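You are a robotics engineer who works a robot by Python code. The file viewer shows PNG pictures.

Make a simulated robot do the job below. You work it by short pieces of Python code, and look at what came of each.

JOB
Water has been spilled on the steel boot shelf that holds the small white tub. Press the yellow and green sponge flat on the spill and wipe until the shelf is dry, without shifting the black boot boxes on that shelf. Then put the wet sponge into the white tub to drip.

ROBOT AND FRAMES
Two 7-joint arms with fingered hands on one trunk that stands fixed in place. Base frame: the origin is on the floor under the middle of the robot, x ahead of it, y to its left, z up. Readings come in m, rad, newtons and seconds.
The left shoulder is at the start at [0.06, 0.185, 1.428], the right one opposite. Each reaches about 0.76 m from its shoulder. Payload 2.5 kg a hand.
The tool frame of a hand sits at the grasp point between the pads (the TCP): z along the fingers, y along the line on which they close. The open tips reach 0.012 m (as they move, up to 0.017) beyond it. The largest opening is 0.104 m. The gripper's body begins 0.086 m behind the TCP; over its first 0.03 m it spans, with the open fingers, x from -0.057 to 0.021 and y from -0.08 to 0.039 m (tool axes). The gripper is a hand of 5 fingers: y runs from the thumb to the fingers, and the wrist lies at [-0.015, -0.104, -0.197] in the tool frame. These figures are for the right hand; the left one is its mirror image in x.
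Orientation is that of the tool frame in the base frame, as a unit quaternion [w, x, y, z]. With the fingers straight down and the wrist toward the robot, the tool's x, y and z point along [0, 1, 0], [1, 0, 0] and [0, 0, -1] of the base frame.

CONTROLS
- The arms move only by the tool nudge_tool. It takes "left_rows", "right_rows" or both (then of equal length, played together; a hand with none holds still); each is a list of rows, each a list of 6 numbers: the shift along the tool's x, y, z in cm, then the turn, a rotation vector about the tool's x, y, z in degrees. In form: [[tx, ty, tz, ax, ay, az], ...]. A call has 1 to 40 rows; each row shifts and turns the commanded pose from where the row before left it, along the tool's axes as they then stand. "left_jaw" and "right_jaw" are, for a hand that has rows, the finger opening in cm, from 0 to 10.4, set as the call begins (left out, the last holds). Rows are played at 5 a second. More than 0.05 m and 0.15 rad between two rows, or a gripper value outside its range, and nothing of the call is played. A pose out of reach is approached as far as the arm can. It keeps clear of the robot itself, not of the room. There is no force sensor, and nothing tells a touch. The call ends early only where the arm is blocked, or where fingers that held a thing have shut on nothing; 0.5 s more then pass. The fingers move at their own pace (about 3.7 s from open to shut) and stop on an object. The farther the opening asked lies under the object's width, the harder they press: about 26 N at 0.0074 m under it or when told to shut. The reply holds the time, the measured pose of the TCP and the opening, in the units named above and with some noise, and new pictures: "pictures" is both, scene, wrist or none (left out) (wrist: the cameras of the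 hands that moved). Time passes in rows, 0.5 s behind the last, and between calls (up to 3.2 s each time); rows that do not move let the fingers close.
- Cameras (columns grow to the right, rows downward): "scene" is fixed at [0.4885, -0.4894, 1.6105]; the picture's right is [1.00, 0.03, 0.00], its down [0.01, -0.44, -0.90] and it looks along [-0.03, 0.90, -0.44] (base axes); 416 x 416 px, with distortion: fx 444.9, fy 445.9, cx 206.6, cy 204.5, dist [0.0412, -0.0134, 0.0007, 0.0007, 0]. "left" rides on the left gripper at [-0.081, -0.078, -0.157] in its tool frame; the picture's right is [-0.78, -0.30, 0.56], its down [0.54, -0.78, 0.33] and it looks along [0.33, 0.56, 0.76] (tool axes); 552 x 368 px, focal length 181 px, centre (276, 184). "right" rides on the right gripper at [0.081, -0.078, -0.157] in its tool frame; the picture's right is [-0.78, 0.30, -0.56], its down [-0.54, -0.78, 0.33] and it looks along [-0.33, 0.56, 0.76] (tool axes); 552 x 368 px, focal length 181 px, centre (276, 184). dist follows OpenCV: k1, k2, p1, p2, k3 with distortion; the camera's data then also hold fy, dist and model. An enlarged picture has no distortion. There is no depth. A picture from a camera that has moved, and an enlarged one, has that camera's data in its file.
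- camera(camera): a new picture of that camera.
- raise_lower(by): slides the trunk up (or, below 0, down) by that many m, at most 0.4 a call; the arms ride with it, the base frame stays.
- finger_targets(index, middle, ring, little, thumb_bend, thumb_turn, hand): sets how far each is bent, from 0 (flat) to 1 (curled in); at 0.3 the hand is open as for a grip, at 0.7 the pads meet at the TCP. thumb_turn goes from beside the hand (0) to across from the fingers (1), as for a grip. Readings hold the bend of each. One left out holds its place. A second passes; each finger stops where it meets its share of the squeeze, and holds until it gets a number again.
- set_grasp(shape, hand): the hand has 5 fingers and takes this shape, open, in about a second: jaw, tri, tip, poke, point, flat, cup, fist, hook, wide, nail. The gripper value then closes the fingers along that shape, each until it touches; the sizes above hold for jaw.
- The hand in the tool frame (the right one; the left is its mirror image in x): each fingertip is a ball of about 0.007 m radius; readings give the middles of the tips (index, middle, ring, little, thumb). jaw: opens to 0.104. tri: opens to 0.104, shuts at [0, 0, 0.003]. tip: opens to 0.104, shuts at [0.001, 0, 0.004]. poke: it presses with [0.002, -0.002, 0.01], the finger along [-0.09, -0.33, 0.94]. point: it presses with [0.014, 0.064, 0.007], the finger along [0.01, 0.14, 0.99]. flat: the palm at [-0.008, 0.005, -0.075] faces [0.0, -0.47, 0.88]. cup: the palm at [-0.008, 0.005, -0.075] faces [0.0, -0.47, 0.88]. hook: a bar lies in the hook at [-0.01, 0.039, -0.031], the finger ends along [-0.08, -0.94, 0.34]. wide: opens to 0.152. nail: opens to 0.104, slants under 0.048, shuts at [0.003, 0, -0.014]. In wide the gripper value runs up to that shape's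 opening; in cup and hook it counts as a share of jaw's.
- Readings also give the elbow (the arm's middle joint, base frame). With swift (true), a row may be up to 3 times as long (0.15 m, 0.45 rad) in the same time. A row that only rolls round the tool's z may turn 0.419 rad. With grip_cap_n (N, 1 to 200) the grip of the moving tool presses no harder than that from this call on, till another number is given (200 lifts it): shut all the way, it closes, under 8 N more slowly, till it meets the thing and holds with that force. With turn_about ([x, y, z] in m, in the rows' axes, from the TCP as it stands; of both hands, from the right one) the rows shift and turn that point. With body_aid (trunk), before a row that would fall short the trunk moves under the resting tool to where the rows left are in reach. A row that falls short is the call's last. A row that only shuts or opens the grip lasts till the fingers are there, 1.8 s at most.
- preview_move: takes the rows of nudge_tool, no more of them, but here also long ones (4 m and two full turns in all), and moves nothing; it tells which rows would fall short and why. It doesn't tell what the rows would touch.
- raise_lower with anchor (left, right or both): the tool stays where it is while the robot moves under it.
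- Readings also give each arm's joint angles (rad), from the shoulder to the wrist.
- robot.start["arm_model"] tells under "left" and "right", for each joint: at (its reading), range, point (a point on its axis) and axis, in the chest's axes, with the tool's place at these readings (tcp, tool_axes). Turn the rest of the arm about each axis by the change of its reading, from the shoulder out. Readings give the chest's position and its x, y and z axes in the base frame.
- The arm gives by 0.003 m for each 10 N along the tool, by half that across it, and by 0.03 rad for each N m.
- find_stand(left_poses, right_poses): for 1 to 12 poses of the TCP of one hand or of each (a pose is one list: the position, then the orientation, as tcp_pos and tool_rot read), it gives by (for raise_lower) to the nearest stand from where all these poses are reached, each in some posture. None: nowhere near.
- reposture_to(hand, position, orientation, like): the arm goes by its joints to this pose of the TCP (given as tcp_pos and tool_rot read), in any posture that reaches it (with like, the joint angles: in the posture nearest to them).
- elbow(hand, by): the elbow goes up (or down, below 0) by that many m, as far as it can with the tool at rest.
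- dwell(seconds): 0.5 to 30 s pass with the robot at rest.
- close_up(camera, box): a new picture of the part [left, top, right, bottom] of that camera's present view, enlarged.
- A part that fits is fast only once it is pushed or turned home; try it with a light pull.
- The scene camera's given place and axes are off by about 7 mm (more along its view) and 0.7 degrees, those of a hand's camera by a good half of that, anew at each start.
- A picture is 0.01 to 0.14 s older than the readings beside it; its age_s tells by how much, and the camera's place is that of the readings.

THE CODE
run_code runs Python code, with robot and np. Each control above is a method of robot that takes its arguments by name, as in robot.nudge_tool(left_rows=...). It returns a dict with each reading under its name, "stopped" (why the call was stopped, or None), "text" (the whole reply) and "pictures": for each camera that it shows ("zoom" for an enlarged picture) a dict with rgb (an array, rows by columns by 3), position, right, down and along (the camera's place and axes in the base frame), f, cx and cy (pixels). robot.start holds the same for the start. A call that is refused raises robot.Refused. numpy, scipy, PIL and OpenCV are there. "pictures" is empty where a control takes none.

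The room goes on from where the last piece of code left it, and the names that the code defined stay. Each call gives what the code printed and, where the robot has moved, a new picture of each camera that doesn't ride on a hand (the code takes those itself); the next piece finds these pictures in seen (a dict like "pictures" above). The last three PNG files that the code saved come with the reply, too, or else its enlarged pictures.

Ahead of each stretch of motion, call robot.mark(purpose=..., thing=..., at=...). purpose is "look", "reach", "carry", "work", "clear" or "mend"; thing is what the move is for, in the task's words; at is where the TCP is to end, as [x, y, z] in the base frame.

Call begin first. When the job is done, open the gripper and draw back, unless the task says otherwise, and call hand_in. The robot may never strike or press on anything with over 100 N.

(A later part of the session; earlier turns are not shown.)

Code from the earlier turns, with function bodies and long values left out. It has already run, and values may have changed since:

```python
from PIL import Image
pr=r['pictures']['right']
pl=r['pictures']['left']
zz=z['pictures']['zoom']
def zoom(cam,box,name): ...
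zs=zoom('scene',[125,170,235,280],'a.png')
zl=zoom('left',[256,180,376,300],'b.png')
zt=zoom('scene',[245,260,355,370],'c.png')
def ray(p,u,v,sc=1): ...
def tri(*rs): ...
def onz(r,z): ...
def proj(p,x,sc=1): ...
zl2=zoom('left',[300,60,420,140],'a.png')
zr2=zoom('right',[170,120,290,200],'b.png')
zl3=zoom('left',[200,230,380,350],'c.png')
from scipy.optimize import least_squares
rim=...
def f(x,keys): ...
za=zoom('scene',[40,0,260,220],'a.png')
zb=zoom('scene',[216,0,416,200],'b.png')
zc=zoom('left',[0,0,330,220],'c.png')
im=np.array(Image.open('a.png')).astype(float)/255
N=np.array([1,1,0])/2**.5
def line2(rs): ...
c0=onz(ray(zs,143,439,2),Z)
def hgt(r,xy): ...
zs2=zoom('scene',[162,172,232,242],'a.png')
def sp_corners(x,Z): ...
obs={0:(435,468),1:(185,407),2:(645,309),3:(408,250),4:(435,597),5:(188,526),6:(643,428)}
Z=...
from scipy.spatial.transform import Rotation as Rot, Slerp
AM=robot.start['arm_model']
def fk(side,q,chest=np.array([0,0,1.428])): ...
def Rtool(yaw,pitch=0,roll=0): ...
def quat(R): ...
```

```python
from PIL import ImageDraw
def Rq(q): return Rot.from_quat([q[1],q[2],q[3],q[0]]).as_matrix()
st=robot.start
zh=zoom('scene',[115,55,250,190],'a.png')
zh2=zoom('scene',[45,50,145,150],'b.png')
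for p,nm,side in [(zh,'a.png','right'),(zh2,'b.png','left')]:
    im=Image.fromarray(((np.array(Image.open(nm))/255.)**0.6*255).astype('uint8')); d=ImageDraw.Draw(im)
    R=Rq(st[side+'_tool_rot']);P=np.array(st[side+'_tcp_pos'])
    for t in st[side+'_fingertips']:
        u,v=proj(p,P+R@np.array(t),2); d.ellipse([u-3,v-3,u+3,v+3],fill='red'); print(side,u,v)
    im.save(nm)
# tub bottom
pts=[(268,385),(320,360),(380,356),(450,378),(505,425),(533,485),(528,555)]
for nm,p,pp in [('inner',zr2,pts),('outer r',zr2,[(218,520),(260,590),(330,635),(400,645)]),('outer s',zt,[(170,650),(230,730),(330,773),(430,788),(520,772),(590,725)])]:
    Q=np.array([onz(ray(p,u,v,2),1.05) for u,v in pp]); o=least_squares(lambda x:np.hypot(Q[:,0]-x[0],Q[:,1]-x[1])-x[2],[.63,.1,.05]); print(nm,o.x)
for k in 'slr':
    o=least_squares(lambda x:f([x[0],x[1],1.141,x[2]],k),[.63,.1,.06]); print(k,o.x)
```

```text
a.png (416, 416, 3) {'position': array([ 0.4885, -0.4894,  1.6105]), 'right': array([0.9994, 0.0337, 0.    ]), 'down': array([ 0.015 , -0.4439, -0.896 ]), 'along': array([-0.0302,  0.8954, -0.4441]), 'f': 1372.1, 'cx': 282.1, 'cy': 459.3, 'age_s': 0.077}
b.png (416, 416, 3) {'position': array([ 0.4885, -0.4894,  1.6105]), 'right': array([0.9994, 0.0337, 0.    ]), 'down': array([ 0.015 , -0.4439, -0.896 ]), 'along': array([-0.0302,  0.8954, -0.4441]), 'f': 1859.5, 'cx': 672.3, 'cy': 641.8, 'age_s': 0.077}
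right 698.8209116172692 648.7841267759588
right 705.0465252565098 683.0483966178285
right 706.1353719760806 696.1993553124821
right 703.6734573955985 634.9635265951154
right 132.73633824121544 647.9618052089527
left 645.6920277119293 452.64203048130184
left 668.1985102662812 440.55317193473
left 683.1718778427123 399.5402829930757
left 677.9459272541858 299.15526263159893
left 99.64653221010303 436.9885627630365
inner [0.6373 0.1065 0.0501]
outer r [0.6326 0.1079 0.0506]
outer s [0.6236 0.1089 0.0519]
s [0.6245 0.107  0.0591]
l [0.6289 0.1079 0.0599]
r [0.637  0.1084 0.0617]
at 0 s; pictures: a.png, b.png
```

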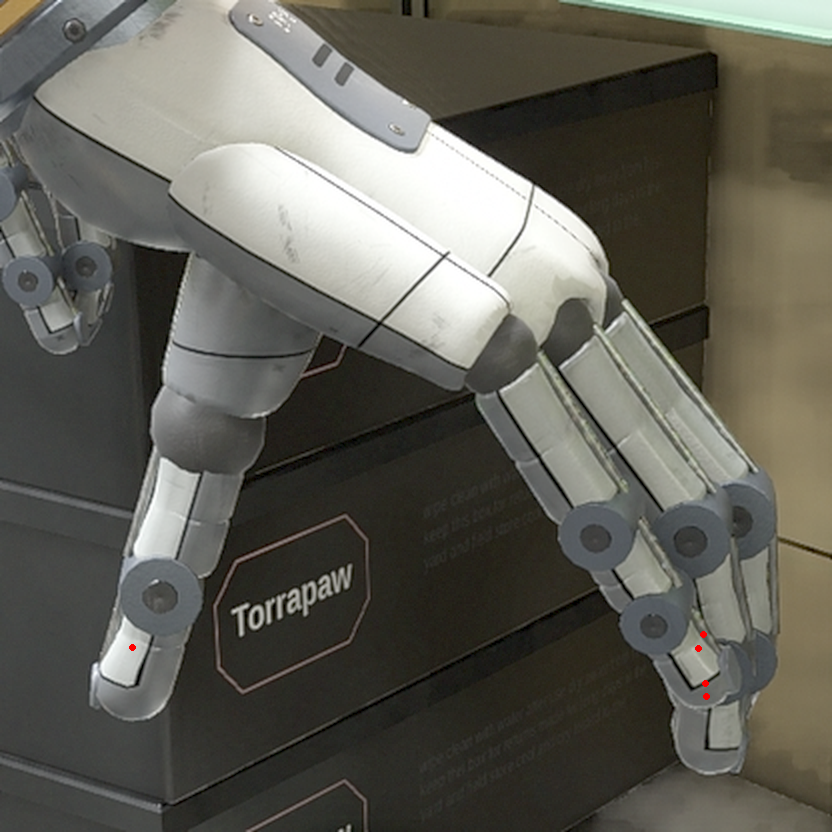

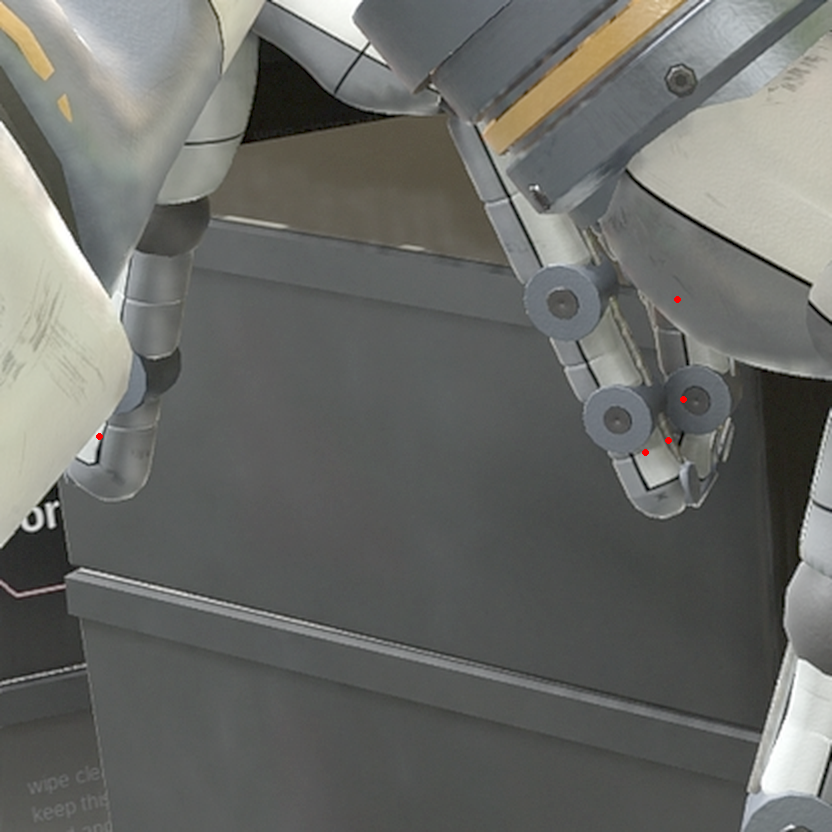

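```python
RNG=np.array(AM['left']['range'])
def ik(P,R,q0,dz=0,side='left',w=0.02):
    ch=np.array([0,0,1.428+dz]); mid=RNG.mean(1); half=(RNG[:,1]-RNG[:,0])/2
    def f(q):
        p,r,_=fk(side,q,ch); return np.r_[(p-P)*10,Rot.from_matrix(r@R.T).as_rotvec()*3,w*((q-mid)/half)**4,0.002*(q-q0)]
    o=least_squares(f,np.clip(q0,RNG[:,0]+1e-3,RNG[:,1]-1e-3),bounds=(RNG[:,0],RNG[:,1]),max_nfev=60)
    p,r,pts=fk(side,o.x,ch)
    return o.x,np.linalg.norm(o.fun[:6])/10,np.min(np.minimum(o.x-RNG[:,0],RNG[:,1]-o.x)),pts
def Rg(yaw,roll,pitch):
    # roll>0: z leans to -x side (towards the sponge's free end); pitch>0: thumb down
    return Rtool(yaw)@Rot.from_rotvec([0,-np.radians(roll),0]).as_matrix()@Rot.from_rotvec([-np.radians(pitch),0,0]).as_matrix()
print(Rg(152,30,8))
q0=np.array(st['left_joint angles'])
for dz in [-.1,-.2,-.3]:
  for roll in [10,20,30,40]:
    for pitch in [0,8]:
        q,e,m,pts=ik(np.array([.42,.575,1.078]),Rg(150,roll,pitch),np.array([1,0.8,1,1,1,-1,0.]),dz); print(dz,roll,pitch,q.round(2),round(e,4),round(m,2),pts[3].round(3),pts[5].round(3))
```

```text
[[-0.4066 -0.907   0.1096]
 [-0.7647  0.4035  0.5025]
 [-0.5     0.1205 -0.8576]]
-0.1 10 0 [ 1.33  0.35  1.25  0.54 -1.77 -1.56  1.83] 0.0 0.45 [0.301 0.296 1.276] [0.486 0.48  1.27 ]
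-0.1 10 8 [ 1.37  0.49  1.11  0.16 -1.77 -1.67  2.05] 0.0051 0.13 [0.287 0.327 1.29 ] [0.505 0.466 1.254]
-0.1 20 0 [ 1.21  0.17  1.18  0.91 -1.69 -1.43  1.78] 0.0 0.57 [0.309 0.248 1.241] [0.47  0.452 1.258]
-0.1 20 8 [ 1.21  0.24  1.12  0.67 -1.78 -1.52  1.96] 0.0 0.49 [0.305 0.266 1.246] [0.495 0.444 1.243]
-0.1 30 0 [ 1.03  0.08  1.01  1.12 -1.51 -1.39  1.83] 0.0 0.49 [0.295 0.225 1.199] [0.455 0.426 1.241]
-0.1 30 8 [ 1.12  0.1   1.12  0.92 -1.79 -1.38  2.01] 0.0 0.5 [0.304 0.229 1.219] [0.482 0.42  1.227]
-0.1 40 0 [ 0.87  0.04  0.89  1.26 -1.4  -1.34  1.95] 0.0 0.44 [0.273 0.212 1.163] [0.441 0.403 1.22 ]
-0.1 40 8 [ 0.95  0.05  0.94  1.06 -1.64 -1.36  2.11] 0.0 0.46 [0.286 0.216 1.182] [0.469 0.399 1.207]
-0.2 10 0 [ 1.56  0.34  1.25  0.57 -1.96 -1.66  1.7 ] 0.0 0.35 [0.308 0.293 1.232] [0.486 0.48  1.27 ]
-0.2 10 8 [ 1.57  0.49  1.    0.19 -1.81 -1.8   1.91] 0.0015 0.15 [0.291 0.326 1.238] [0.509 0.469 1.253]
-0.2 20 0 [ 1.44  0.15  1.17  0.95 -1.86 -1.5   1.64] 0.0 0.5 [0.323 0.245 1.2  ] [0.47  0.452 1.258]
-0.2 20 8 [ 1.42  0.2   1.12  0.76 -1.94 -1.59  1.78] 0.0 0.42 [0.319 0.257 1.197] [0.495 0.444 1.243]
-0.2 30 0 [ 1.26  0.07  1.02  1.18 -1.68 -1.44  1.66] 0.0 0.47 [0.319 0.22  1.157] [0.455 0.426 1.241]
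-0.2 30 8 [ 1.27  0.1   1.    1.01 -1.82 -1.5   1.8 ] 0.0 0.5 [0.318 0.228 1.159] [0.482 0.42  1.227]
-0.2 40 0 [ 1.07  0.05  0.85  1.35 -1.5  -1.43  1.73] 0.0 0.45 [0.302 0.212 1.109] [0.441 0.403 1.22 ]
-0.2 40 8 [ 1.11  0.05  0.87  1.18 -1.69 -1.46  1.88] 0.0 0.46 [0.306 0.215 1.12 ] [0.469 0.399 1.207]
-0.3 10 0 [ 1.84  0.51  0.99  0.16 -1.87 -1.88  1.77] 0.0048 0.13 [0.276 0.332 1.199] [0.481 0.477 1.269]
-0.3 10 8 [ 1.81  0.48  1.12  0.16 -2.1  -1.89  1.79] 0.0128 0.11 [0.283 0.325 1.19 ] [0.498 0.461 1.251]
-0.3 20 0 [ 1.69  0.22  1.13  0.77 -2.02 -1.63  1.61] 0.0 0.38 [0.317 0.261 1.168] [0.47  0.452 1.258]
-0.3 20 8 [ 1.67  0.28  1.06  0.58 -2.06 -1.72  1.73] 0.0 0.29 [0.313 0.276 1.163] [0.495 0.444 1.243]
-0.3 30 0 [ 1.54  0.1   1.01  1.07 -1.87 -1.51  1.58] 0.0 0.5 [0.327 0.228 1.129] [0.455 0.426 1.241]
-0.3 30 8 [ 1.52  0.13  0.97  0.92 -1.97 -1.58  1.7 ] 0.0 0.43 [0.326 0.238 1.126] [0.482 0.42  1.227]
-0.3 40 0 [ 1.35  0.05  0.85  1.28 -1.69 -1.46  1.6 ] 0.0 0.46 [0.325 0.215 1.082] [0.441 0.403 1.22 ]
-0.3 40 8 [ 1.35  0.08  0.84  1.13 -1.83 -1.51  1.74] 0.0 0.48 [0.325 0.221 1.084] [0.469 0.399 1.207]
at 0 s; pictures: none, as the robot has not moved
```

```python
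for dz in [-.1,-.18]:
  for yaw in [-60,-30,-15,0,15,30,60]:
    best=None
    for qs in [q0,np.array([1,0.8,0,1,1,-1,0.]),np.array([1,0.8,-1,1,-1,1,0.])]:
        q,e,m,pts=ik(np.array([.628,.107,1.14]),Rg(yaw,-35,8),qs,dz); print(dz,'tub',yaw,q.round(2),round(e,4),round(m,2),pts[3].round(3),pts[5].round(3))
  for yaw in [60,90,120,150]:
        q,e,m,pts=ik(np.array([.343,.41,1.08]),Rg(yaw,25,8),q0,dz); print(dz,'spill',yaw,q.round(2),round(e,4),round(m,2),pts[3].round(3),pts[5].round(3))
def rows_from(P0,R0,poses):
    rows=[]
    for P,R in poses:
        rows.append([float(v) for v in np.r_[R0.T@(P-P0)*100,np.degrees(Rot.from_matrix(R0.T@R).as_rotvec())]]);P0,R0=P,R
    return rows
PL=np.array(st['left_tcp_pos']);RL=Rq(st['left_tool_rot'])
r=robot.preview_move(left_rows=rows_from(PL,RL,[(np.array([.40,.45,1.25]),Rg(140,25,8))])); print(r['text'],r.keys())
```

```text
-0.1 tub -60 [ 1.02  0.51 -0.78  1.44  0.9  -0.99 -0.67] 0.0 0.91 [0.274 0.305 1.213] [0.483 0.175 1.297]
-0.1 tub -60 [ 1.02  0.51 -0.78  1.44  0.9  -0.99 -0.67] 0.0 0.91 [0.274 0.305 1.213] [0.483 0.175 1.297]
-0.1 tub -60 [ 2.07  0.4  -2.57  1.42 -1.5   0.03  3.  ] 0.0033 0.0 [0.29  0.281 1.434] [0.486 0.176 1.298]
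-0.1 tub -30 [-1.15  2.57  0.92  1.68  0.77 -0.74  0.84] 0.0488 0.0 [0.28  0.319 1.413] [0.44  0.139 1.311]
-0.1 tub -30 [ 1.09  0.38 -0.95  1.47  0.35 -1.25  0.06] 0.0 0.75 [0.293 0.269 1.219] [0.469 0.093 1.297]
-0.1 tub -30 [ 1.32  0.48 -1.32  1.47  0.53 -1.15  0.3 ] 0.0 0.86 [0.302 0.292 1.272] [0.469 0.093 1.297]
-0.1 tub -15 [-1.15  2.57  0.97  1.72  0.8  -0.95  0.98] 0.0763 0.0 [0.28  0.318 1.413] [0.432 0.128 1.32 ]
-0.1 tub -15 [ 1.17  0.27 -1.05  1.35  0.22 -1.42  0.32] 0.0 0.59 [0.308 0.24  1.234] [0.478 0.052 1.297]
-0.1 tub -15 [ 1.39  0.34 -1.41  1.35  0.47 -1.34  0.55] 0.0 0.67 [0.317 0.257 1.285] [0.478 0.052 1.297]
-0.1 tub 0 [-1.15  2.57  1.01  1.73  0.86 -1.13  1.1 ] 0.1062 0.0 [0.28  0.318 1.414] [0.43  0.122 1.329]
-0.1 tub 0 [ 1.24  0.12 -1.09  1.12  0.14 -1.55  0.5 ] 0.0 0.45 [0.318 0.199 1.248] [0.497 0.016 1.297]
-0.1 tub 0 [ 1.49  0.18 -1.56  1.12  0.55 -1.46  0.76] 0.0 0.54 [0.328 0.214 1.307] [0.497 0.016 1.297]
-0.1 tub 15 [-1.15  2.57  1.04  1.71  0.94 -1.29  1.22] 0.1367 0.0 [0.28  0.318 1.415] [0.431 0.12  1.339]
-0.1 tub 15 [ 1.41 -0.05 -1.32  0.75  0.32 -1.59  0.74] 0.0001 0.35 [0.326 0.153 1.289] [ 0.525 -0.015  1.297]
-0.1 tub 15 [ 1.5  -0.04 -1.57  0.75  0.57 -1.55  0.83] 0.0 0.37 [0.328 0.155 1.31 ] [ 0.525 -0.015  1.297]
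-0.1 tub 30 [-1.15  2.57  1.07  1.69  1.03 -1.42  1.34] 0.1664 0.0 [0.279 0.317 1.415] [0.437 0.12  1.348]
-0.1 tub 30 [ 1.45 -0.37 -0.75  0.16 -0.26 -1.5   0.76] 0.0138 0.04 [0.307 0.076 1.312] [ 0.545 -0.03   1.297]
-0.1 tub 30 [ 1.49 -0.34 -1.38  0.16  0.39 -1.5   0.81] 0.0138 0.06 [0.307 0.076 1.312] [ 0.545 -0.03   1.297]
-0.1 tub 60 [-1.15  2.57  1.1   1.59  1.28 -1.65  1.64] 0.2185 0.0 [0.279 0.317 1.416] [0.455 0.131 1.366]
-0.1 tub 60 [ 1.45 -0.37 -0.34  0.15 -0.62 -1.77  1.04] 0.0789 0.03 [0.31  0.081 1.317] [ 0.55  -0.019  1.307]
-0.1 tub 60 [ 1.55 -0.32 -1.84  0.15 -2.2   1.75 -1.99] 0.0789 0.08 [0.31  0.081 1.317] [ 0.55  -0.019  1.307]
-0.1 spill 60 [-0.41  0.44  0.67  2.4   0.3  -1.4   1.05] 0.0 0.11 [-0.021  0.311  1.103] [0.2   0.342 1.238]
-0.1 spill 90 [-0.03  0.11  0.4   2.39 -0.48 -1.71  1.15] 0.0001 0.13 [0.07  0.224 1.06 ] [0.253 0.279 1.238]
-0.1 spill 120 [ 1.34  1.32 -1.66  2.11  0.84 -2.01  3.  ] 0.0198 0.0 [0.145 0.441 1.307] [0.331 0.271 1.242]
-0.1 spill 150 [ 1.59  1.04 -1.89  1.42  1.24 -2.01  3.  ] 0.083 0.0 [0.214 0.408 1.325] [0.452 0.335 1.249]
-0.18 tub -60 [-1.09  2.56  0.98  1.43  1.72 -0.41 -0.41] 0.0001 0.01 [0.273 0.32  1.347] [0.483 0.175 1.297]
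-0.18 tub -60 [ 1.31  0.58 -0.96  1.43  1.08 -1.05 -0.58] 0.0 0.96 [0.29  0.319 1.198] [0.483 0.175 1.297]
-0.18 tub -60 [ 1.8   0.67 -1.74  1.43 -1.69  0.64  2.73] 0.0001 0.27 [0.279 0.337 1.295] [0.483 0.175 1.297]
-0.18 tub -30 [-1.15  2.57  1.16  1.61  0.97 -0.89  0.55] 0.0297 0.0 [0.279 0.317 1.337] [0.449 0.123 1.297]
-0.18 tub -30 [ 1.37  0.42 -1.09  1.46  0.58 -1.33  0.11] 0.0 0.68 [0.31  0.28  1.207] [0.469 0.093 1.297]
-0.18 tub -30 [ 1.55  0.48 -1.36  1.46  0.73 -1.22  0.25] 0.0 0.78 [0.308 0.293 1.247] [0.469 0.093 1.297]
-0.18 tub -15 [-1.15  2.57  1.18  1.65  0.92 -1.09  0.76] 0.0593 0.0 [0.279 0.316 1.337] [0.438 0.113 1.301]
-0.18 tub -15 [ 1.56  0.34 -1.38  1.33  0.62 -1.42  0.45] 0.0 0.58 [0.321 0.256 1.25 ] [0.478 0.053 1.297]
-0.18 tub -15 [ 1.66  0.35 -1.53  1.33  0.72 -1.37  0.53] 0.0 0.64 [0.32  0.258 1.272] [0.478 0.052 1.297]
-0.18 tub 0 [-1.15  2.57  1.21  1.67  0.93 -1.27  0.92] 0.0913 0.0 [0.279 0.316 1.338] [0.434 0.109 1.305]
-0.18 tub 0 [ 1.59  0.17 -1.41  1.11  0.57 -1.57  0.6 ] 0.0001 0.44 [0.329 0.211 1.257] [0.497 0.016 1.297]
-0.18 tub 0 [ 1.73  0.17 -1.65  1.11  0.79 -1.49  0.71] 0.0 0.52 [0.326 0.212 1.289] [0.497 0.016 1.297]
-0.18 tub 15 [-1.15  2.57  1.23  1.66  0.96 -1.43  1.06] 0.1238 0.0 [0.279 0.316 1.338] [0.434 0.109 1.311]
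-0.18 tub 15 [ 1.62 -0.05 -1.43  0.74  0.55 -1.64  0.68] 0.0 0.35 [0.328 0.152 1.264] [ 0.525 -0.015  1.297]
-0.18 tub 15 [ 1.71 -0.04 -1.65  0.74  0.77 -1.59  0.75] 0.0 0.36 [0.327 0.153 1.283] [ 0.525 -0.015  1.297]
-0.18 tub 30 [-1.15  2.57  1.24  1.63  1.03 -1.57  1.2 ] 0.1555 0.0 [0.279 0.316 1.338] [0.438 0.111 1.318]
-0.18 tub 30 [ 1.62 -0.36 -0.9   0.16 -0.03 -1.59  0.66] 0.0148 0.04 [0.307 0.076 1.272] [ 0.544 -0.03   1.295]
-0.18 tub 30 [ 1.66 -0.34 -1.46  0.16  0.54 -1.57  0.7 ] 0.0148 0.06 [0.307 0.076 1.272] [ 0.544 -0.03   1.295]
-0.18 tub 60 [-1.15  2.57  1.26  1.54  1.23 -1.81  1.53] 0.2114 0.0 [0.279 0.316 1.339] [0.455 0.124 1.332]
-0.18 tub 60 [ 1.59 -0.39 -0.17  0.15 -0.76 -1.85  0.93] 0.0806 0.02 [0.308 0.08  1.272] [ 0.548 -0.021  1.296]
-0.18 tub 60 [ 1.68 -0.32 -1.76  0.15 -2.25  1.84 -2.1 ] 0.0806 0.08 [0.309 0.08  1.272] [ 0.548 -0.021  1.296]
-0.18 spill 60 [-0.55  0.86  0.88  2.48  0.62 -1.57  1.37] 0.0001 0.03 [-0.015  0.4    1.101] [0.2   0.342 1.238]
-0.18 spill 90 [-0.57  1.44  0.56  2.46  0.64 -1.94  2.36] 0.0001 0.05 [0.061 0.454 1.217] [0.253 0.279 1.238]
-0.18 spill 120 [-0.82  1.9   0.7   2.16  1.16 -2.01  3.  ] 0.016 0.0 [0.144 0.436 1.305] [0.332 0.267 1.244]
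-0.18 spill 150 [-0.69  2.57  0.1   1.6   1.99 -1.59  3.  ] 0.0584 0.0 [0.22  0.33  1.411] [0.435 0.316 1.264]
left hand would fall short: row 1 (row 1: joint 4, 6 at its end (1 is at the shoulder); short by 0.22 m and 1.955 rad; another posture of the arm reaches the last pose; with body_aid the robot looks for a place from which the rows are in reach)
left fingertips at the last pose, as now bent (base frame): [[0.358, 0.49, 1.259], [0.348, 0.479, 1.251], [0.337, 0.467, 1.247], [0.327, 0.447, 1.257], [0.448, 0.416, 1.242]] dict_keys(['stopped', 'text', 'left hand would fall short', 'left fingertips at the last pose, as now bent (base frame)', 'pictures'])
at 0 s; pictures: scene
```

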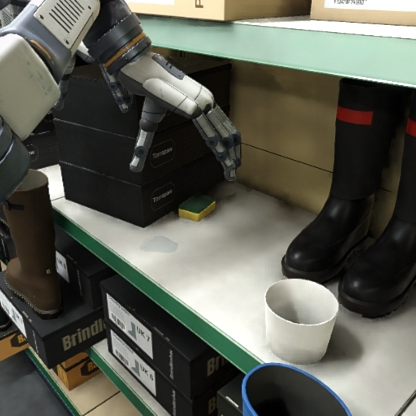

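```python
def corr(p,d):
    C=np.c_[p['right'],p['down'],p['along']]; C2=C@Rot.from_rotvec(d[3:]).as_matrix()
    q=dict(p); q['position']=p['position']+C@d[:3]; q['right'],q['down'],q['along']=C2.T; return q
def tipw(rd,side,i): return np.array(rd[side+'_tcp_pos'])+Rq(rd[side+'_tool_rot'])@np.array(rd[side+'_fingertips'][i])
OB=[]  # (cam, pic, kind, data, uv, sigma_m)
for i,uv in [(4,(133,685)),(2,(708,737)),(3,(697,672))]: OB.append(('s',zh,'pt',tipw(st,'right',i),uv,.0012))
for i,uv in [(4,(108,465)),(0,(655,484))]: OB.append(('s',zh2,'pt',tipw(st,'left',i),uv,.0012))
for k in 'slr':
    for uv in rim[k][1]: OB.append((k,rim[k][0],'rim',None,uv,.0012))
for k,p,uvs in [('s',zs,[(0,672),(218,830)]),('s',zt,[(0,665),(150,777)]),('l',zl3,[(830,0),(613,735)]),('l',zl2,[(748,185),(580,735)]),('r',zr2,[(370,735),(920,610)]),('r',pr,[(0,493)])]:
    for uv in uvs: OB.append((k,p,'edge',None,uv,.0012))
for k,p,uvs in [('l',zl2,[(0,242),(768,90)]),('r',zr2,[(704,0),(920,610)])]:
    for uv in uvs: OB.append((k,p,'seam',None,uv,.001))
for k,p,uvs in [('s',zs,[(0,390),(143,439)]),('s',za,[(95,749)]),('l',zl3,[(515,330),(463,735)])]:
    for uv in uvs: OB.append((k,p,'bfront',None,uv,.0012))
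for uv in [(143,439),(400,285),(750,70)]: OB.append(('s',zs,'bside',None,uv,.001))
for i,uv in obs.items(): OB.append(('s',zs2,'sp',i,uv,.0006))
OB.append(('s',zs,'spill',None,(260,569),.002));OB.append(('l',zl,'spill',None,(466,355),.002))
X0=np.r_[np.zeros(18),1.05, .63,.107,1.141,.06, np.pi/4,.446,.56, .294,.5035,1.0, .427,.597,1.08,.095,.065,.031, .343,.42]
def res(X):
    cam={'s':X[0:6],'l':X[6:12],'r':X[12:18]};Z=X[18];tb=X[19:23];ea,eo,so=X[23:26];bx=X[26:29];sp=X[29:35];sl=X[35:37]
    r=list(X[0:6]/np.array([.004,.004,.007,.007,.007,.007]))+list(X[6:12]/np.array([.0025,.0025,.004,.004,.004,.004]))+list(X[12:18]/np.array([.0025,.0025,.004,.004,.004,.004]))
    for k,p,kind,dat,uv,sg in OB:
        pc=corr(p,cam[k]);ry=ray(pc,uv[0],uv[1],2)
        if kind in('pt','sp','spill'):
            W=dat if kind=='pt' else sp_corners(sp,Z)[dat] if kind=='sp' else np.r_[sl,Z]
            r+=list((proj(pc,W,2)-np.array(uv))/2/pc['f']*((W-pc['position'])@pc['along'])/sg)
        elif kind=='rim':
            q=onz(ry,tb[2]); r.append((np.hypot(*(q[:2]-tb[:2]))-tb[3])/sg)
        elif kind=='spe':
            C=sp_corners(sp,Z);A,B=C[dat[0]],C[dat[1]];n=np.cross(B-A,ry[1]);r.append((A-ry[0])@n/np.linalg.norm(n)/sg)
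        else:
            q=onz(ry,Z)[:2]
            if kind=='edge': r.append((q@[np.cos(ea),np.sin(ea)]-eo)/sg)
            if kind=='seam': r.append((q@[np.sin(ea),-np.cos(ea)]-so)/sg)
            if kind=='bfront': r.append(((q-bx[:2])@[np.cos(bx[2]),np.sin(bx[2])])/sg)
            if kind=='bside': r.append(((q-bx[:2])@[np.sin(bx[2]),-np.cos(bx[2])])/sg)
    return np.array(r)
def bundle():
    o=least_squares(res,X0,loss='soft_l1',f_scale=2); X=o.x; sd=np.sqrt(np.diag(np.linalg.inv(o.jac.T@o.jac)))
    for nm,a,b in [('s',0,6),('l',6,12),('r',12,18),('Z',18,19),('tub',19,23),('edge',23,26),('box',26,29),('sponge',29,35),('spill',35,37)]: print(nm,X[a:b],'+-',sd[a:b])
    print('rms',np.std(o.fun),np.abs(o.fun).max()); return X
X=bundle()
prc=corr(pr,X[12:18])
print('boots',[onz(ray(prc,u,v,2),X[18]+.01) for u,v in [(250,210),(285,260),(320,268),(350,235),(415,264),(235,90)]])
```

```text
s [ 0.0015 -0.0078 -0.0027 -0.0007 -0.0016 -0.0076] +- [0.002  0.0017 0.0038 0.0027 0.0033 0.0031]
l [-0.0015 -0.0011 -0.0004  0.0053 -0.0008  0.0004] +- [0.0019 0.0021 0.0024 0.0032 0.0029 0.0025]
r [-0.0016  0.0021  0.0063 -0.0023 -0.0045 -0.0005] +- [0.0022 0.0019 0.0026 0.0032 0.004  0.0029]
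Z [1.0583] +- [0.0037]
tub [0.626  0.108  1.15   0.0592] +- [0.002  0.0024 0.0026 0.0004]
edge [0.7798 0.4455 0.5513] +- [0.0028 0.0023 0.0035]
box [0.2952 0.4959 1.0129] +- [0.0022 0.0048 0.0053]
sponge [0.4265 0.5914 1.088  0.0956 0.0646 0.0309] +- [0.0021 0.0055 0.0075 0.0012 0.0007 0.0006]
spill [0.3447 0.4162] +- [0.0022 0.0043]
rms 0.5756633903199219 1.9387105403170437
boots [array([0.6573, 0.3721, 1.0683]), array([0.6233, 0.3054, 1.0683]), array([0.6405, 0.2719, 1.0683]), array([0.7122, 0.2757, 1.0683]), array([0.7362, 0.186 , 1.0683]), array([0.8045, 0.4977, 1.0683])]
at 0 s; pictures: none, as the robot has not moved
```

```python
zbb=zoom('scene',[0,150,120,270],'a.png')
zbl=zoom('left',[290,288,410,368],'b.png')
WL=np.array([0.015,-0.104,-0.197])
def sm(t): t=np.clip(t,0,1); return t*t*(3-2*t)
Z=X[18]; th=X[31]; E=np.array([np.cos(th),np.sin(th),0]); Ys=np.array([-np.sin(th),np.cos(th),0]); UP=np.array([0,0,1.])
G=np.r_[X[29:31],Z+.024]-.016*E-.014*Ys
ROLL,PITCH=22,7
YG=np.degrees(th)+90
PRE=G+.05*UP-.025*E-.02*Ys
print(G,PRE)
def reach_path(P0,n,d0,d1,bow,R0=None):
    R1=Rg(YG,ROLL,PITCH); W0=P0+Rtool(0)@WL; W1=PRE+R1@WL; out=[]
    for i in range(1,n+1):
        t=i/n; s=0.5*t+0.5*sm(t); a=np.clip((t-d0)/(1-d0),0,1); a=.6*a+.4*sm(a); b=sm(t/d1)
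        R=Rg(YG*a,ROLL*b,PITCH*b); W=W0+(W1-W0)*s+4*s*(1-s)*np.array(bow); out.append((W-R@WL,R))
    return out
for DZ in [-.1]:
  for d0 in [0,.1,.2]:
    for bow in [(0,0,0),(0,-.03,-.04),(0.03,-.03,-.06),(-0.02,0,-.07)]:
        ps=reach_path(PL+DZ*UP,28,d0,.5,bow)+[(G,Rg(YG,ROLL,PITCH))]
        r=robot.preview_move(left_rows=rows_from(PL+DZ*UP,RL,ps)); print(DZ,d0,bow,r['text'].split('\n')[0][:260])
```

```text
a.png (416, 416, 3) {'position': array([ 0.4885, -0.4894,  1.6105]), 'right': array([0.9994, 0.0337, 0.    ]), 'down': array([ 0.015 , -0.4439, -0.896 ]), 'along': array([-0.0302,  0.8954, -0.4441]), 'f': 1548.6, 'cx': 715.3, 'cy': 188.9, 'age_s': 0.077}
b.png (368, 552, 3) {'position': array([0.1815, 0.2026, 1.5829]), 'right': array([-0.2955, -0.7763, -0.5569]), 'down': array([-0.777 ,  0.5344, -0.3326]), 'along': array([ 0.5558,  0.3344, -0.7612]), 'f': 833.4, 'cx': -64.4, 'cy': -478.4, 'age_s': 0.074}
[0.4315 0.5708 1.0823] [0.4376 0.5393 1.1323]
-0.1 0 (0, 0, 0) left hand would fall short: row 28, 29 (row 28: joint 1, 2 at its end (1 is at the shoulder); short by 0.004 m and 0.052 rad; another posture of the arm reaches the last pose; with body_aid the robot looks for a place from which the rows are in reach)
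-0.1 0 (0, -0.03, -0.04) left hand would fall short: row 29 (row 29: joint 1, 2 at its end (1 is at the shoulder); short by 0.059 m and 0.052 rad; another posture of the arm reaches the last pose; with body_aid the robot looks for a place from which the rows are in reach)
-0.1 0 (0.03, -0.03, -0.06) left hand would fall short: row 28, 29 (row 28: joint 1, 2 at its end (1 is at the shoulder); short by 0.002 m and 0.07 rad; another posture of the arm reaches the last pose; with body_aid the robot looks for a place from which the rows are in reach)
-0.1 0 (-0.02, 0, -0.07) every row is in reach
-0.1 0.1 (0, 0, 0) left hand would fall short: row 28, 29 (row 28: joint 1, 2 at its end (1 is at the shoulder); short by 0.005 m and 0.052 rad; another posture of the arm reaches the last pose; with body_aid the robot looks for a place from which the rows are in reach)
-0.1 0.1 (0, -0.03, -0.04) left hand would fall short: row 28, 29 (row 28: joint 1, 2 at its end (1 is at the shoulder); short by 0.002 m and 0.052 rad; another posture of the arm reaches the last pose; with body_aid the robot looks for a place from which the rows are in reach)
-0.1 0.1 (0.03, -0.03, -0.06) left hand would fall short: row 28, 29 (row 28: joint 1, 2 at its end (1 is at the shoulder); short by 0.003 m and 0.07 rad; another posture of the arm reaches the last pose; with body_aid the robot looks for a place from which the rows are in reach)
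-0.1 0.1 (-0.02, 0, -0.07) every row is in reach
-0.1 0.2 (0, 0, 0) left hand would fall short: row 28, 29 (row 28: joint 1, 2 at its end (1 is at the shoulder); short by 0.004 m and 0.035 rad; another posture of the arm reaches the last pose; with body_aid the robot looks for a place from which the rows are in reach)
-0.1 0.2 (0, -0.03, -0.04) every row is in reach
-0.1 0.2 (0.03, -0.03, -0.06) every row is in reach
-0.1 0.2 (-0.02, 0, -0.07) every row is in reach
at 0 s; pictures: scene, a.png, b.png
```

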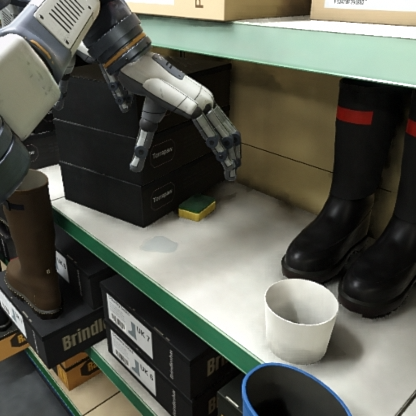

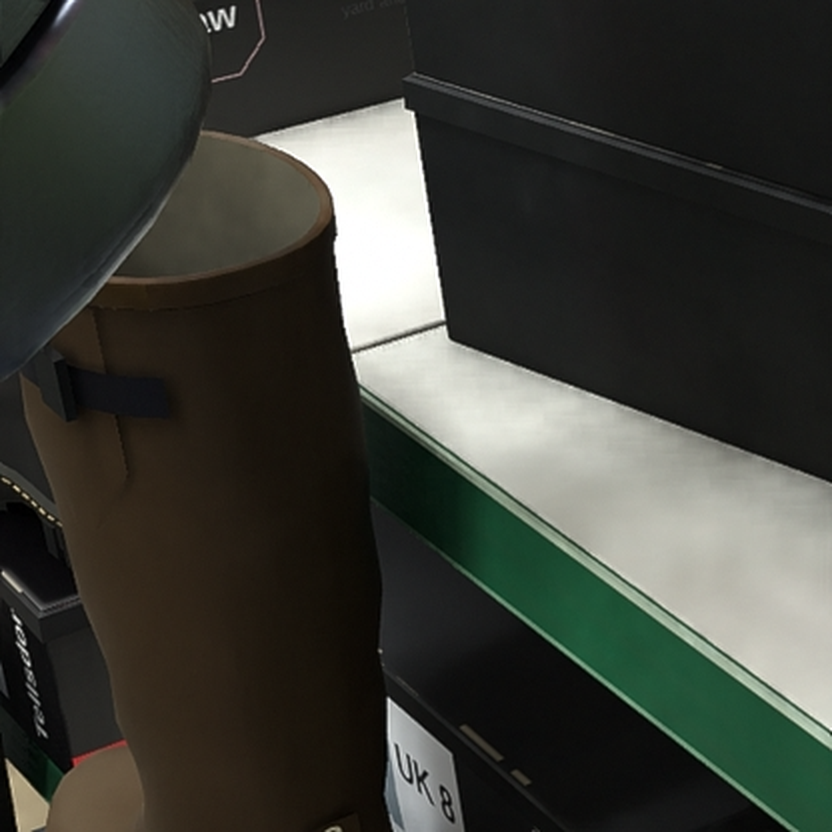

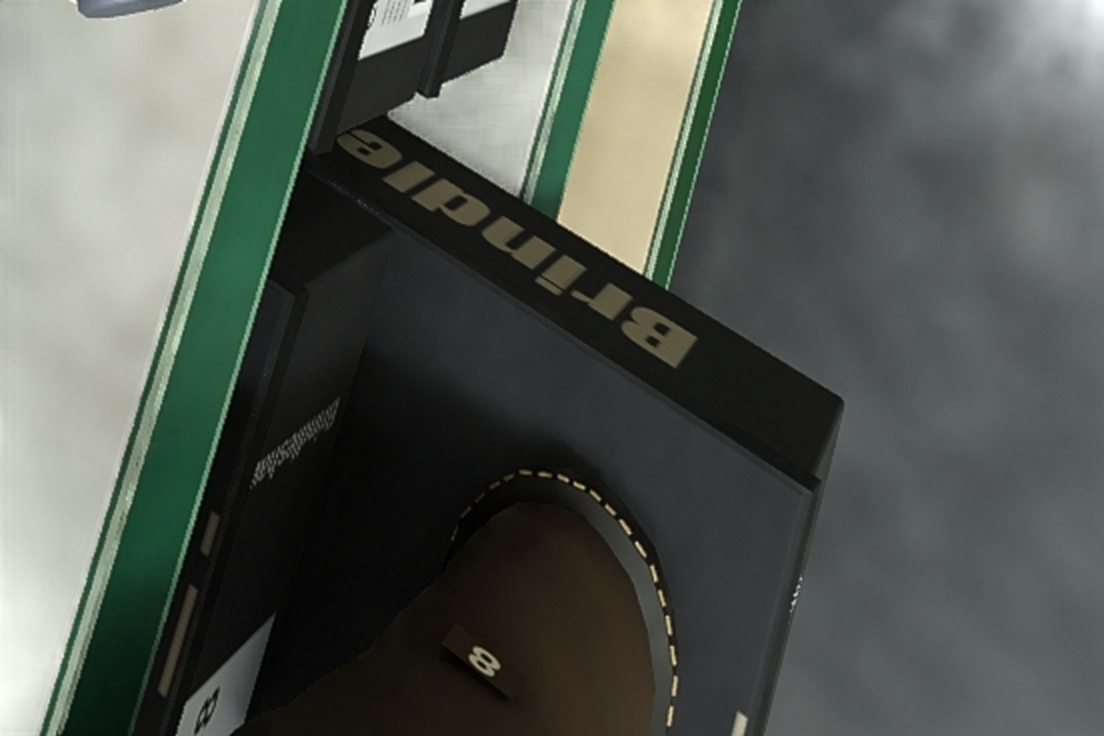

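```python
hp=tri(ray(zbl,484,660,2),ray(zz,62,272)); print('heel',hp, 'top',hgt(ray(zbb,200,205,2),hp[0]+np.array([-.035,.035,0])))
DZ=-.1
ps=reach_path(PL+DZ*UP,30,.15,.5,(-0.02,-.01,-.065))
rw=np.array(rows_from(PL+DZ*UP,RL,ps)); print(np.linalg.norm(rw[:,:3],axis=1).round(1),np.linalg.norm(rw[:,3:],axis=1).round(1))
for P,R in ps[::3]+ps[-1:]: print(P.round(3),(P+R@WL).round(3))
PR=np.array(st['right_tcp_pos']);RR=Rq(st['right_tool_rot'])
PR1=np.array([.30,-.27,1.40+DZ])
psr=[(PR+DZ*UP+(PR1-PR-DZ*UP)*sm(i/18),RR) for i in range(1,31)]
r=robot.preview_move(left_rows=rows_from(PL+DZ*UP,RL,ps),right_rows=rows_from(PR+DZ*UP,RR,psr)); print(r['text'])
SP=np.r_[X[35:37],Z]
for yw in [150,135,120,100]:
    Rw=Rg(yw,ROLL,PITCH); h=.024*UP
    ex=[(G,Rg(YG,ROLL,PITCH)),(SP+h+[.05,.05,.02],Rw),(SP+h+[-.04,.0,0],Rw),(SP+h+[-.04,-.05,0],Rw),(SP+h+[.03,-.08,0],Rw),(np.array([.48,.3,1.18]),Rg(70,5,PITCH)),(np.array([.58,.17,1.24]),Rg(10,-25,PITCH)),(np.array([.626,.108,1.24]),Rg(-15,-40,PITCH)),(np.array([.626,.108,1.14]),Rg(-15,-40,PITCH))]
    L=ps+ex
    r=robot.preview_move(left_rows=rows_from(PL+DZ*UP,RL,L),right_rows=rows_from(PR+DZ*UP,RR,psr+psr[-1:]*len(ex))); print(yw,r['text'].split('\n')[0])
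```

```text
heel (array([0.0384, 0.5099, 0.9   ]), [0.0204, 0.0204]) top [0.0008 0.5436 1.1615]
[1.  1.2 1.3 1.4 1.6 1.8 2.  2.1 2.3 2.4 2.5 2.5 2.6 2.5 2.5 2.3 2.2 2.
 1.8 1.5 1.3 1.1 0.9 0.7 0.5 0.3 0.2 0.2 0.2 0.2] [0.3 0.8 1.3 1.6 2.7 4.7 5.2 5.7 6.1 6.4 6.6 6.8 6.9 7.  7.  7.1 7.2 7.2
 7.1 7.1 6.9 6.8 6.6 6.3 6.  5.7 5.3 4.9 4.4 3.9]
[0.265 0.282 1.316] [0.16  0.298 1.513]
[0.289 0.275 1.286] [0.181 0.304 1.48 ]
[0.331 0.286 1.255] [0.21  0.311 1.44 ]
[0.383 0.317 1.226] [0.244 0.321 1.401]
[0.429 0.369 1.198] [0.285 0.333 1.364]
[0.454 0.432 1.171] [0.329 0.347 1.335]
[0.46  0.487 1.15 ] [0.374 0.361 1.314]
[0.455 0.523 1.137] [0.419 0.376 1.301]
[0.446 0.541 1.132] [0.461 0.39  1.296]
[0.44  0.543 1.131] [0.495 0.401 1.295]
[0.438 0.539 1.132] [0.512 0.407 1.296]
every row is in reach
left fingertips at the last pose, as now bent (base frame): [[0.389, 0.57, 1.24], [0.381, 0.557, 1.233], [0.372, 0.542, 1.23], [0.367, 0.521, 1.242], [0.492, 0.516, 1.225]]
right fingertips at the last pose, as now bent (base frame): [[0.358, -0.264, 1.398], [0.359, -0.281, 1.397], [0.359, -0.298, 1.401], [0.357, -0.313, 1.42], [0.241, -0.27, 1.399]]
150 left hand would fall short: row 34, 35, 36 (row 34: the arm would meet the robot's body; short by 0.035 m and 0.0 rad; the last pose is in reach with the trunk moved by 0.05 m; with body_aid the robot looks for a place from which the rows are in reach)
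135 left hand would fall short: row 34, 35, 36 (row 34: the arm would meet the robot's body; short by 0.023 m and 0.0 rad; the last pose is in reach with the trunk moved by 0.05 m; with body_aid the robot looks for a place from which the rows are in reach)
120 left hand would fall short: row 35 (row 35: the arm would meet the robot's body; short by 0.078 m and 0.0 rad; the last pose is in reach with the trunk moved by 0.05 m; with body_aid the robot looks for a place from which the rows are in reach)
100 every row is in reach
at 0 s; pictures: scene
```

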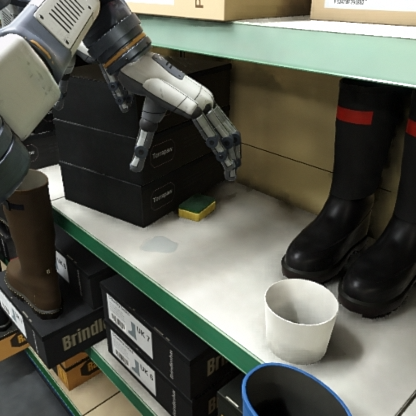

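```python
zb3=zoom('scene',[0,250,120,370],'a.png')
Image.fromarray(((np.array(Image.open('a.png'))/255.)**0.6*255).astype('uint8')).save('a.png')
```

```text
a.png (416, 416, 3) {'position': array([ 0.4885, -0.4894,  1.6105]), 'right': array([0.9994, 0.0337, 0.    ]), 'down': array([ 0.015 , -0.4439, -0.896 ]), 'along': array([-0.0302,  0.8954, -0.4441]), 'f': 1554.9, 'cx': 716.5, 'cy': -157.2, 'age_s': 0.077}
at 0 s; pictures: a.png
```

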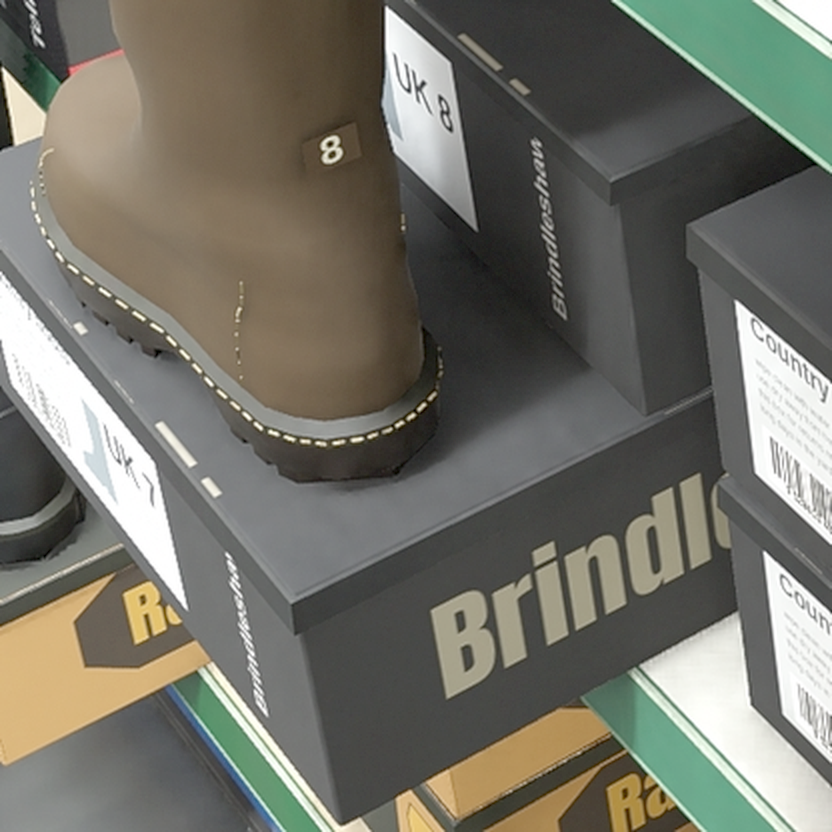

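```python
hp=tri(ray(corr(zbl,X[6:12]),484,660,2),ray(corr(zb3,X[0:6]),331,149,2)); top=hgt(ray(corr(zbb,X[0:6]),195,205,2),hp[0]+np.array([-.025,.04,0])); print(hp,top)
sh=np.array([.06,.185,1.328]); d=top-sh; dh=np.linalg.norm(d[:2])-.06; print('rim to shoulder',np.hypot(dh,d[2]))
ps=reach_path(PL+DZ*UP,27,.15,.5,(-0.02,-.01,-.065))
psr=[(PR+DZ*UP+(PR1-PR-DZ*UP)*sm(i/18),RR) for i in range(1,28)]
r=robot.preview_move(left_rows=rows_from(PL+DZ*UP,RL,ps+[(G,Rg(YG,ROLL,PITCH))]),right_rows=rows_from(PR+DZ*UP,RR,psr+psr[-1:])); print(r['text'])
# own estimate of the elbow: least joint motion
q=q0.copy()
for P,R in ps:
    def ff(x):
        p,r_,_=fk('left',x,np.array([0,0,1.328])); return np.r_[(p-P)*10,Rot.from_matrix(r_@R.T).as_rotvec()*3,0.02*(x-q)]
    q=least_squares(ff,q,bounds=(RNG[:,0]+.02,RNG[:,1]-.02)).x; print(q.round(2),fk('left',q,np.array([0,0,1.328]))[2][3].round(3))
```

```text
(array([0.028 , 0.4962, 0.9177]), [0.0, 0.0]) [0.0013 0.5354 1.169 ]
rim to shoulder 0.33538111133196863
every row is in reach
left fingertips at the last pose, as now bent (base frame): [[0.383, 0.602, 1.19], [0.375, 0.589, 1.183], [0.366, 0.574, 1.18], [0.361, 0.553, 1.191], [0.485, 0.547, 1.175]]
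right fingertips at the last pose, as now bent (base frame): [[0.358, -0.264, 1.398], [0.359, -0.281, 1.397], [0.359, -0.298, 1.401], [0.357, -0.313, 1.42], [0.241, -0.27, 1.399]]
[-0.18  1.5   1.26  2.36  1.86 -1.9   0.78] [0.066 0.456 1.327]
[-0.2   1.47  1.23  2.38  1.82 -1.86  0.78] [0.065 0.455 1.318]
[-0.23  1.44  1.2   2.4   1.77 -1.81  0.77] [0.063 0.455 1.309]
[-0.26  1.4   1.16  2.41  1.72 -1.75  0.77] [0.061 0.454 1.3  ]
[-0.3   1.38  1.12  2.42  1.63 -1.7   0.82] [0.058 0.453 1.292]
[-0.33  1.35  1.07  2.42  1.53 -1.65  0.88] [0.056 0.452 1.286]
[-0.37  1.34  1.02  2.41  1.42 -1.59  0.96] [0.053 0.452 1.282]
[-0.41  1.34  0.96  2.39  1.3  -1.53  1.05] [0.052 0.451 1.281]
[-0.44  1.35  0.9   2.36  1.19 -1.47  1.16] [0.052 0.452 1.282]
[-0.47  1.37  0.84  2.31  1.08 -1.42  1.28] [0.054 0.452 1.287]
[-0.5   1.41  0.78  2.26  0.97 -1.38  1.42] [0.058 0.454 1.295]
[-0.53  1.46  0.72  2.2   0.89 -1.35  1.57] [0.065 0.455 1.306]
[-0.56  1.53  0.67  2.14  0.82 -1.34  1.73] [0.074 0.455 1.32 ]
[-0.61  1.61  0.64  2.06  0.79 -1.35  1.88] [0.085 0.454 1.336]
[-0.67  1.69  0.61  1.98  0.79 -1.36  2.03] [0.1   0.452 1.352]
[-0.73  1.77  0.61  1.9   0.81 -1.38  2.16] [0.116 0.447 1.365]
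[-0.8   1.85  0.61  1.81  0.86 -1.41  2.28] [0.132 0.442 1.375]
[-0.87  1.92  0.62  1.72  0.91 -1.44  2.38] [0.149 0.435 1.382]
[-0.93  1.98  0.64  1.62  0.98 -1.47  2.46] [0.165 0.428 1.386]
[-0.99  2.04  0.66  1.52  1.05 -1.51  2.53] [0.181 0.42  1.388]
[-1.05  2.1   0.68  1.42  1.12 -1.54  2.59] [0.195 0.412 1.388]
[-1.11  2.15  0.7   1.32  1.19 -1.58  2.63] [0.209 0.403 1.386]
[-1.13  2.22  0.66  1.21  1.3  -1.6   2.67] [0.224 0.392 1.387]
[-1.13  2.32  0.54  1.11  1.46 -1.58  2.71] [0.24  0.376 1.394]
[-1.13  2.44  0.36  1.    1.69 -1.53  2.72] [0.259 0.354 1.401]
[-1.13  2.55  0.16  0.93  1.92 -1.49  2.71] [0.272 0.334 1.406]
[-1.13  2.55  0.17  0.92  1.95 -1.53  2.75] [0.272 0.334 1.406]
at 0 s; pictures: scene
```

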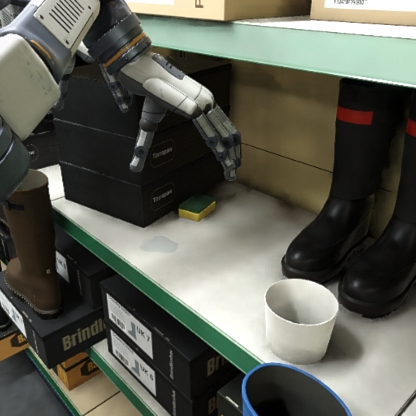

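```python
Rw=Rg(100,ROLL,PITCH); h=.024*UP
ex=[(G,Rg(YG,ROLL,PITCH)),(SP+h+[.05,.05,.02],Rw),(SP+h+[-.04,.0,0],Rw),(SP+h+[-.04,-.05,0],Rw)]
ok=True
for d0,bow in [(.2,(-.01,-.015,-.065)),(.17,(-.01,-.015,-.055))]:
    pp=reach_path(PL+DZ*UP,28,d0,.5,bow)
    t=robot.preview_move(left_rows=rows_from(PL+DZ*UP,RL,pp+ex))['text'].split('\n')[0]; print(t); ok&=t.startswith('every')
assert ok
def show(r,side='left'):
    print('stopped',r['stopped'],'t',r['time'])
    for k in ['tcp_pos','tool_rot','width','bend','fingertips','joint angles','elbow']: print(' ',k,r[side+'_'+k])
    print('  chest',r['chest position'])
def pose(r,side='left'): return np.array(r[side+'_tcp_pos']),Rq(r[side+'_tool_rot'])
robot.mark(purpose='reach',thing='yellow and green sponge',at=[float(v) for v in PRE])
r0=robot.raise_lower(by=DZ); show(r0)
P0,R0=pose(r0);P0r,R0r=pose(r0,'right')
ps=reach_path(P0,28,.2,.5,(-.01,-.015,-.065))
psr=[(P0r+(PR1-P0r)*sm(i/18),R0r) for i in range(1,29)]
t=robot.preview_move(left_rows=rows_from(P0,R0,ps+ex),right_rows=rows_from(P0r,R0r,psr+psr[-1:]*4))['text']; print(t)
if t.startswith('every'):
    r1=robot.nudge_tool(left_rows=rows_from(P0,R0,ps),right_rows=rows_from(P0r,R0r,psr),left_jaw=10.0,pictures='wrist'); show(r1); print(r1['right_tcp_pos'])
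    p1=r1['pictures']['left']; Image.fromarray(p1['rgb']).resize((1104,736),Image.LANCZOS).save('l.png')
    CMD=ps[-1]
```

```text
every row is in reach
every row is in reach
stopped None t 1.8
  tcp_pos [0.2596, 0.2812, 1.3272]
  tool_rot [0.0, 0.707, 0.707, 0.0]
  width 0.1034
  bend [0.3, 0.3, 0.3, 0.3, 0.3, 0.97]
  fingertips [[-0.0064, 0.0578, 0.0029], [0.0107, 0.059, 0.0045], [0.0276, 0.0593, -0.0003], [0.0426, 0.0567, -0.0186], [0.0003, -0.0592, 0.0022]]
  joint angles [-0.14, 1.531, 1.262, 2.337, 1.894, -1.927, 0.789]
  elbow [0.0673, 0.4526, 1.335]
  chest [-0.0003, 0.0002, 1.3289]
every row is in reach
left fingertips at the last pose, as now bent (base frame): [[0.299, 0.425, 1.087], [0.283, 0.424, 1.08], [0.266, 0.421, 1.077], [0.247, 0.412, 1.089], [0.318, 0.31, 1.072]]
right fingertips at the last pose, as now bent (base frame): [[0.358, -0.265, 1.296], [0.359, -0.282, 1.295], [0.359, -0.299, 1.299], [0.357, -0.314, 1.318], [0.241, -0.271, 1.298]]
stopped None t 8.7
  tcp_pos [0.4391, 0.54, 1.1299]
  tool_rot [0.133, -0.515, 0.834, 0.148]
  width 0.0955
  bend [0.32, 0.31, 0.32, 0.32, 0.34, 0.97]
  fingertips [[-0.0067, 0.0573, 0.003], [0.011, 0.0569, 0.0039], [0.028, 0.0583, -0.0004], [0.043, 0.0551, -0.0178], [-0.0004, -0.0578, 0.0017]]
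  joint angles [1.072, 0.452, 0.11, 0.784, -0.782, -2.011, 2.037]
  elbow [0.2804, 0.3051, 1.2302]
  chest [-0.0001, 0.0007, 1.3276]
[0.3007, -0.2701, 1.2998]
at 9 s; pictures: scene, l.png
```

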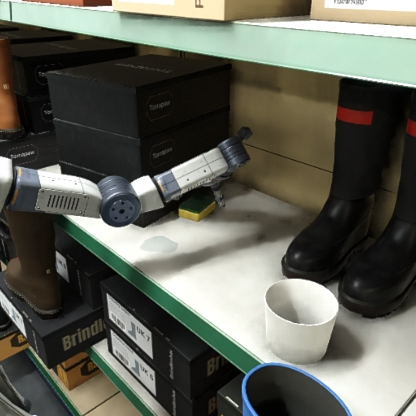

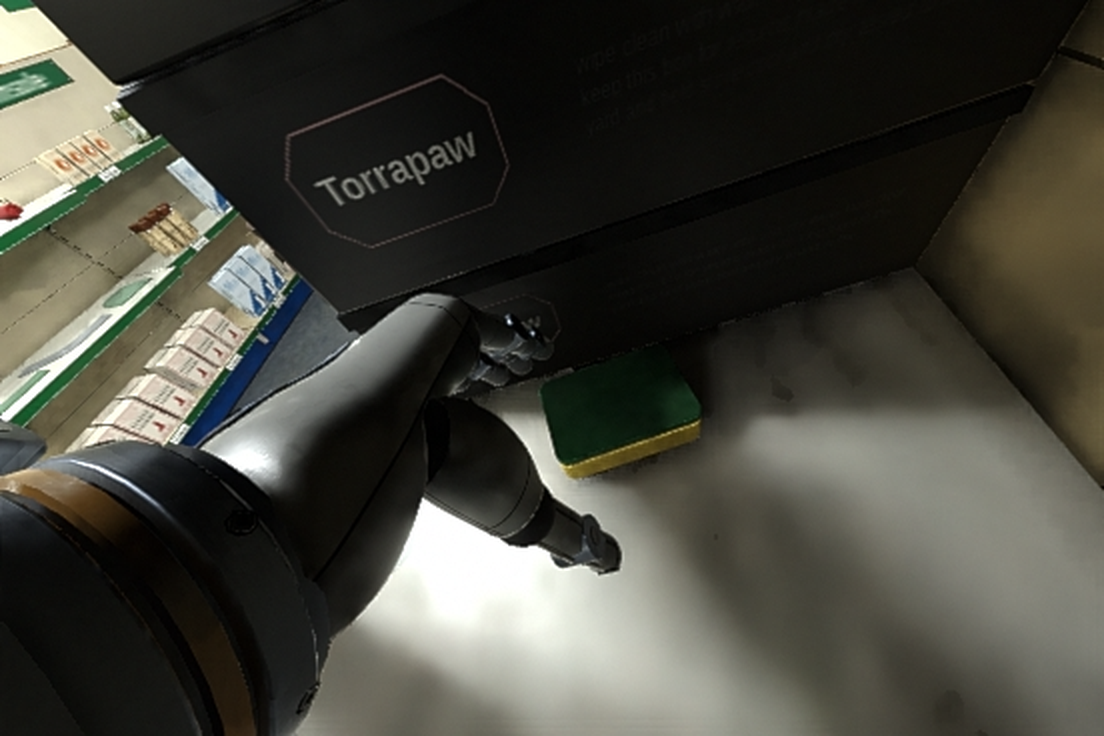

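```python
def gam(nm,g=.5): Image.fromarray(((np.array(Image.open(nm))/255.)**g*255).astype('uint8')).save(nm)
z1=zoom('left',[245,160,365,240+10],'a.png'); gam('a.png')
z2=zoom('left',[330,95,480,195],'b.png'); gam('b.png')
z3=zoom('scene',[162,160,242,240],'c.png'); gam('c.png',.6)
P1,R1=pose(r1); print(P1-CMD[0],np.degrees(Rot.from_matrix(R1@CMD[1].T).as_rotvec()))
print([proj(corr(z1,X[6:12]),c,2).round() for c in sp_corners(X[29:35],X[18])])
print([proj(corr(z1,X[6:12]),tipw(r1,'left',i),2).round() for i in range(5)])
print([proj(corr(z3,X[0:6]),tipw(r1,'left',i),2).round() for i in range(5)])
```

```text
a.png (368, 552, 3) {'position': array([0.5322, 0.5135, 1.2973]), 'right': array([ 0.6415,  0.7239, -0.2539]), 'down': array([ 0.4893, -0.641 , -0.5914]), 'along': array([-0.5909,  0.2551, -0.7654]), 'f': 740.8, 'cx': 157.4, 'cy': 98.1, 'age_s': 0.071}
b.png (368, 552, 3) {'position': array([0.5322, 0.5135, 1.2973]), 'right': array([ 0.6415,  0.7239, -0.2539]), 'down': array([ 0.4893, -0.641 , -0.5914]), 'along': array([-0.5909,  0.2551, -0.7654]), 'f': 666.7, 'cx': -198.7, 'cy': 327.5, 'age_s': 0.071}
c.png (416, 416, 3) {'position': array([ 0.4885, -0.4894,  1.6105]), 'right': array([0.9994, 0.0337, 0.    ]), 'down': array([ 0.015 , -0.4439, -0.896 ]), 'along': array([-0.0302,  0.8954, -0.4441]), 'f': 2315.0, 'cx': 231.9, 'cy': 231.3, 'age_s': 0.075}
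[ 0.0015  0.0007 -0.0024] [-0.111  -0.1493 -0.3439]
[array([353., 618.]), array([263., 289.]), array([962., 406.]), array([773., 105.]), array([397., 688.]), array([308., 376.]), array([947., 498.]), array([776., 209.])]
[array([272., 141.]), array([188., 208.]), array([ 87., 249.]), array([-59., 283.]), array([520., 977.])]
[array([221., 301.]), array([187., 352.]), array([146., 385.]), array([116., 383.]), array([617., 456.])]
at 9 s; pictures: a.png, b.png, c.png
```

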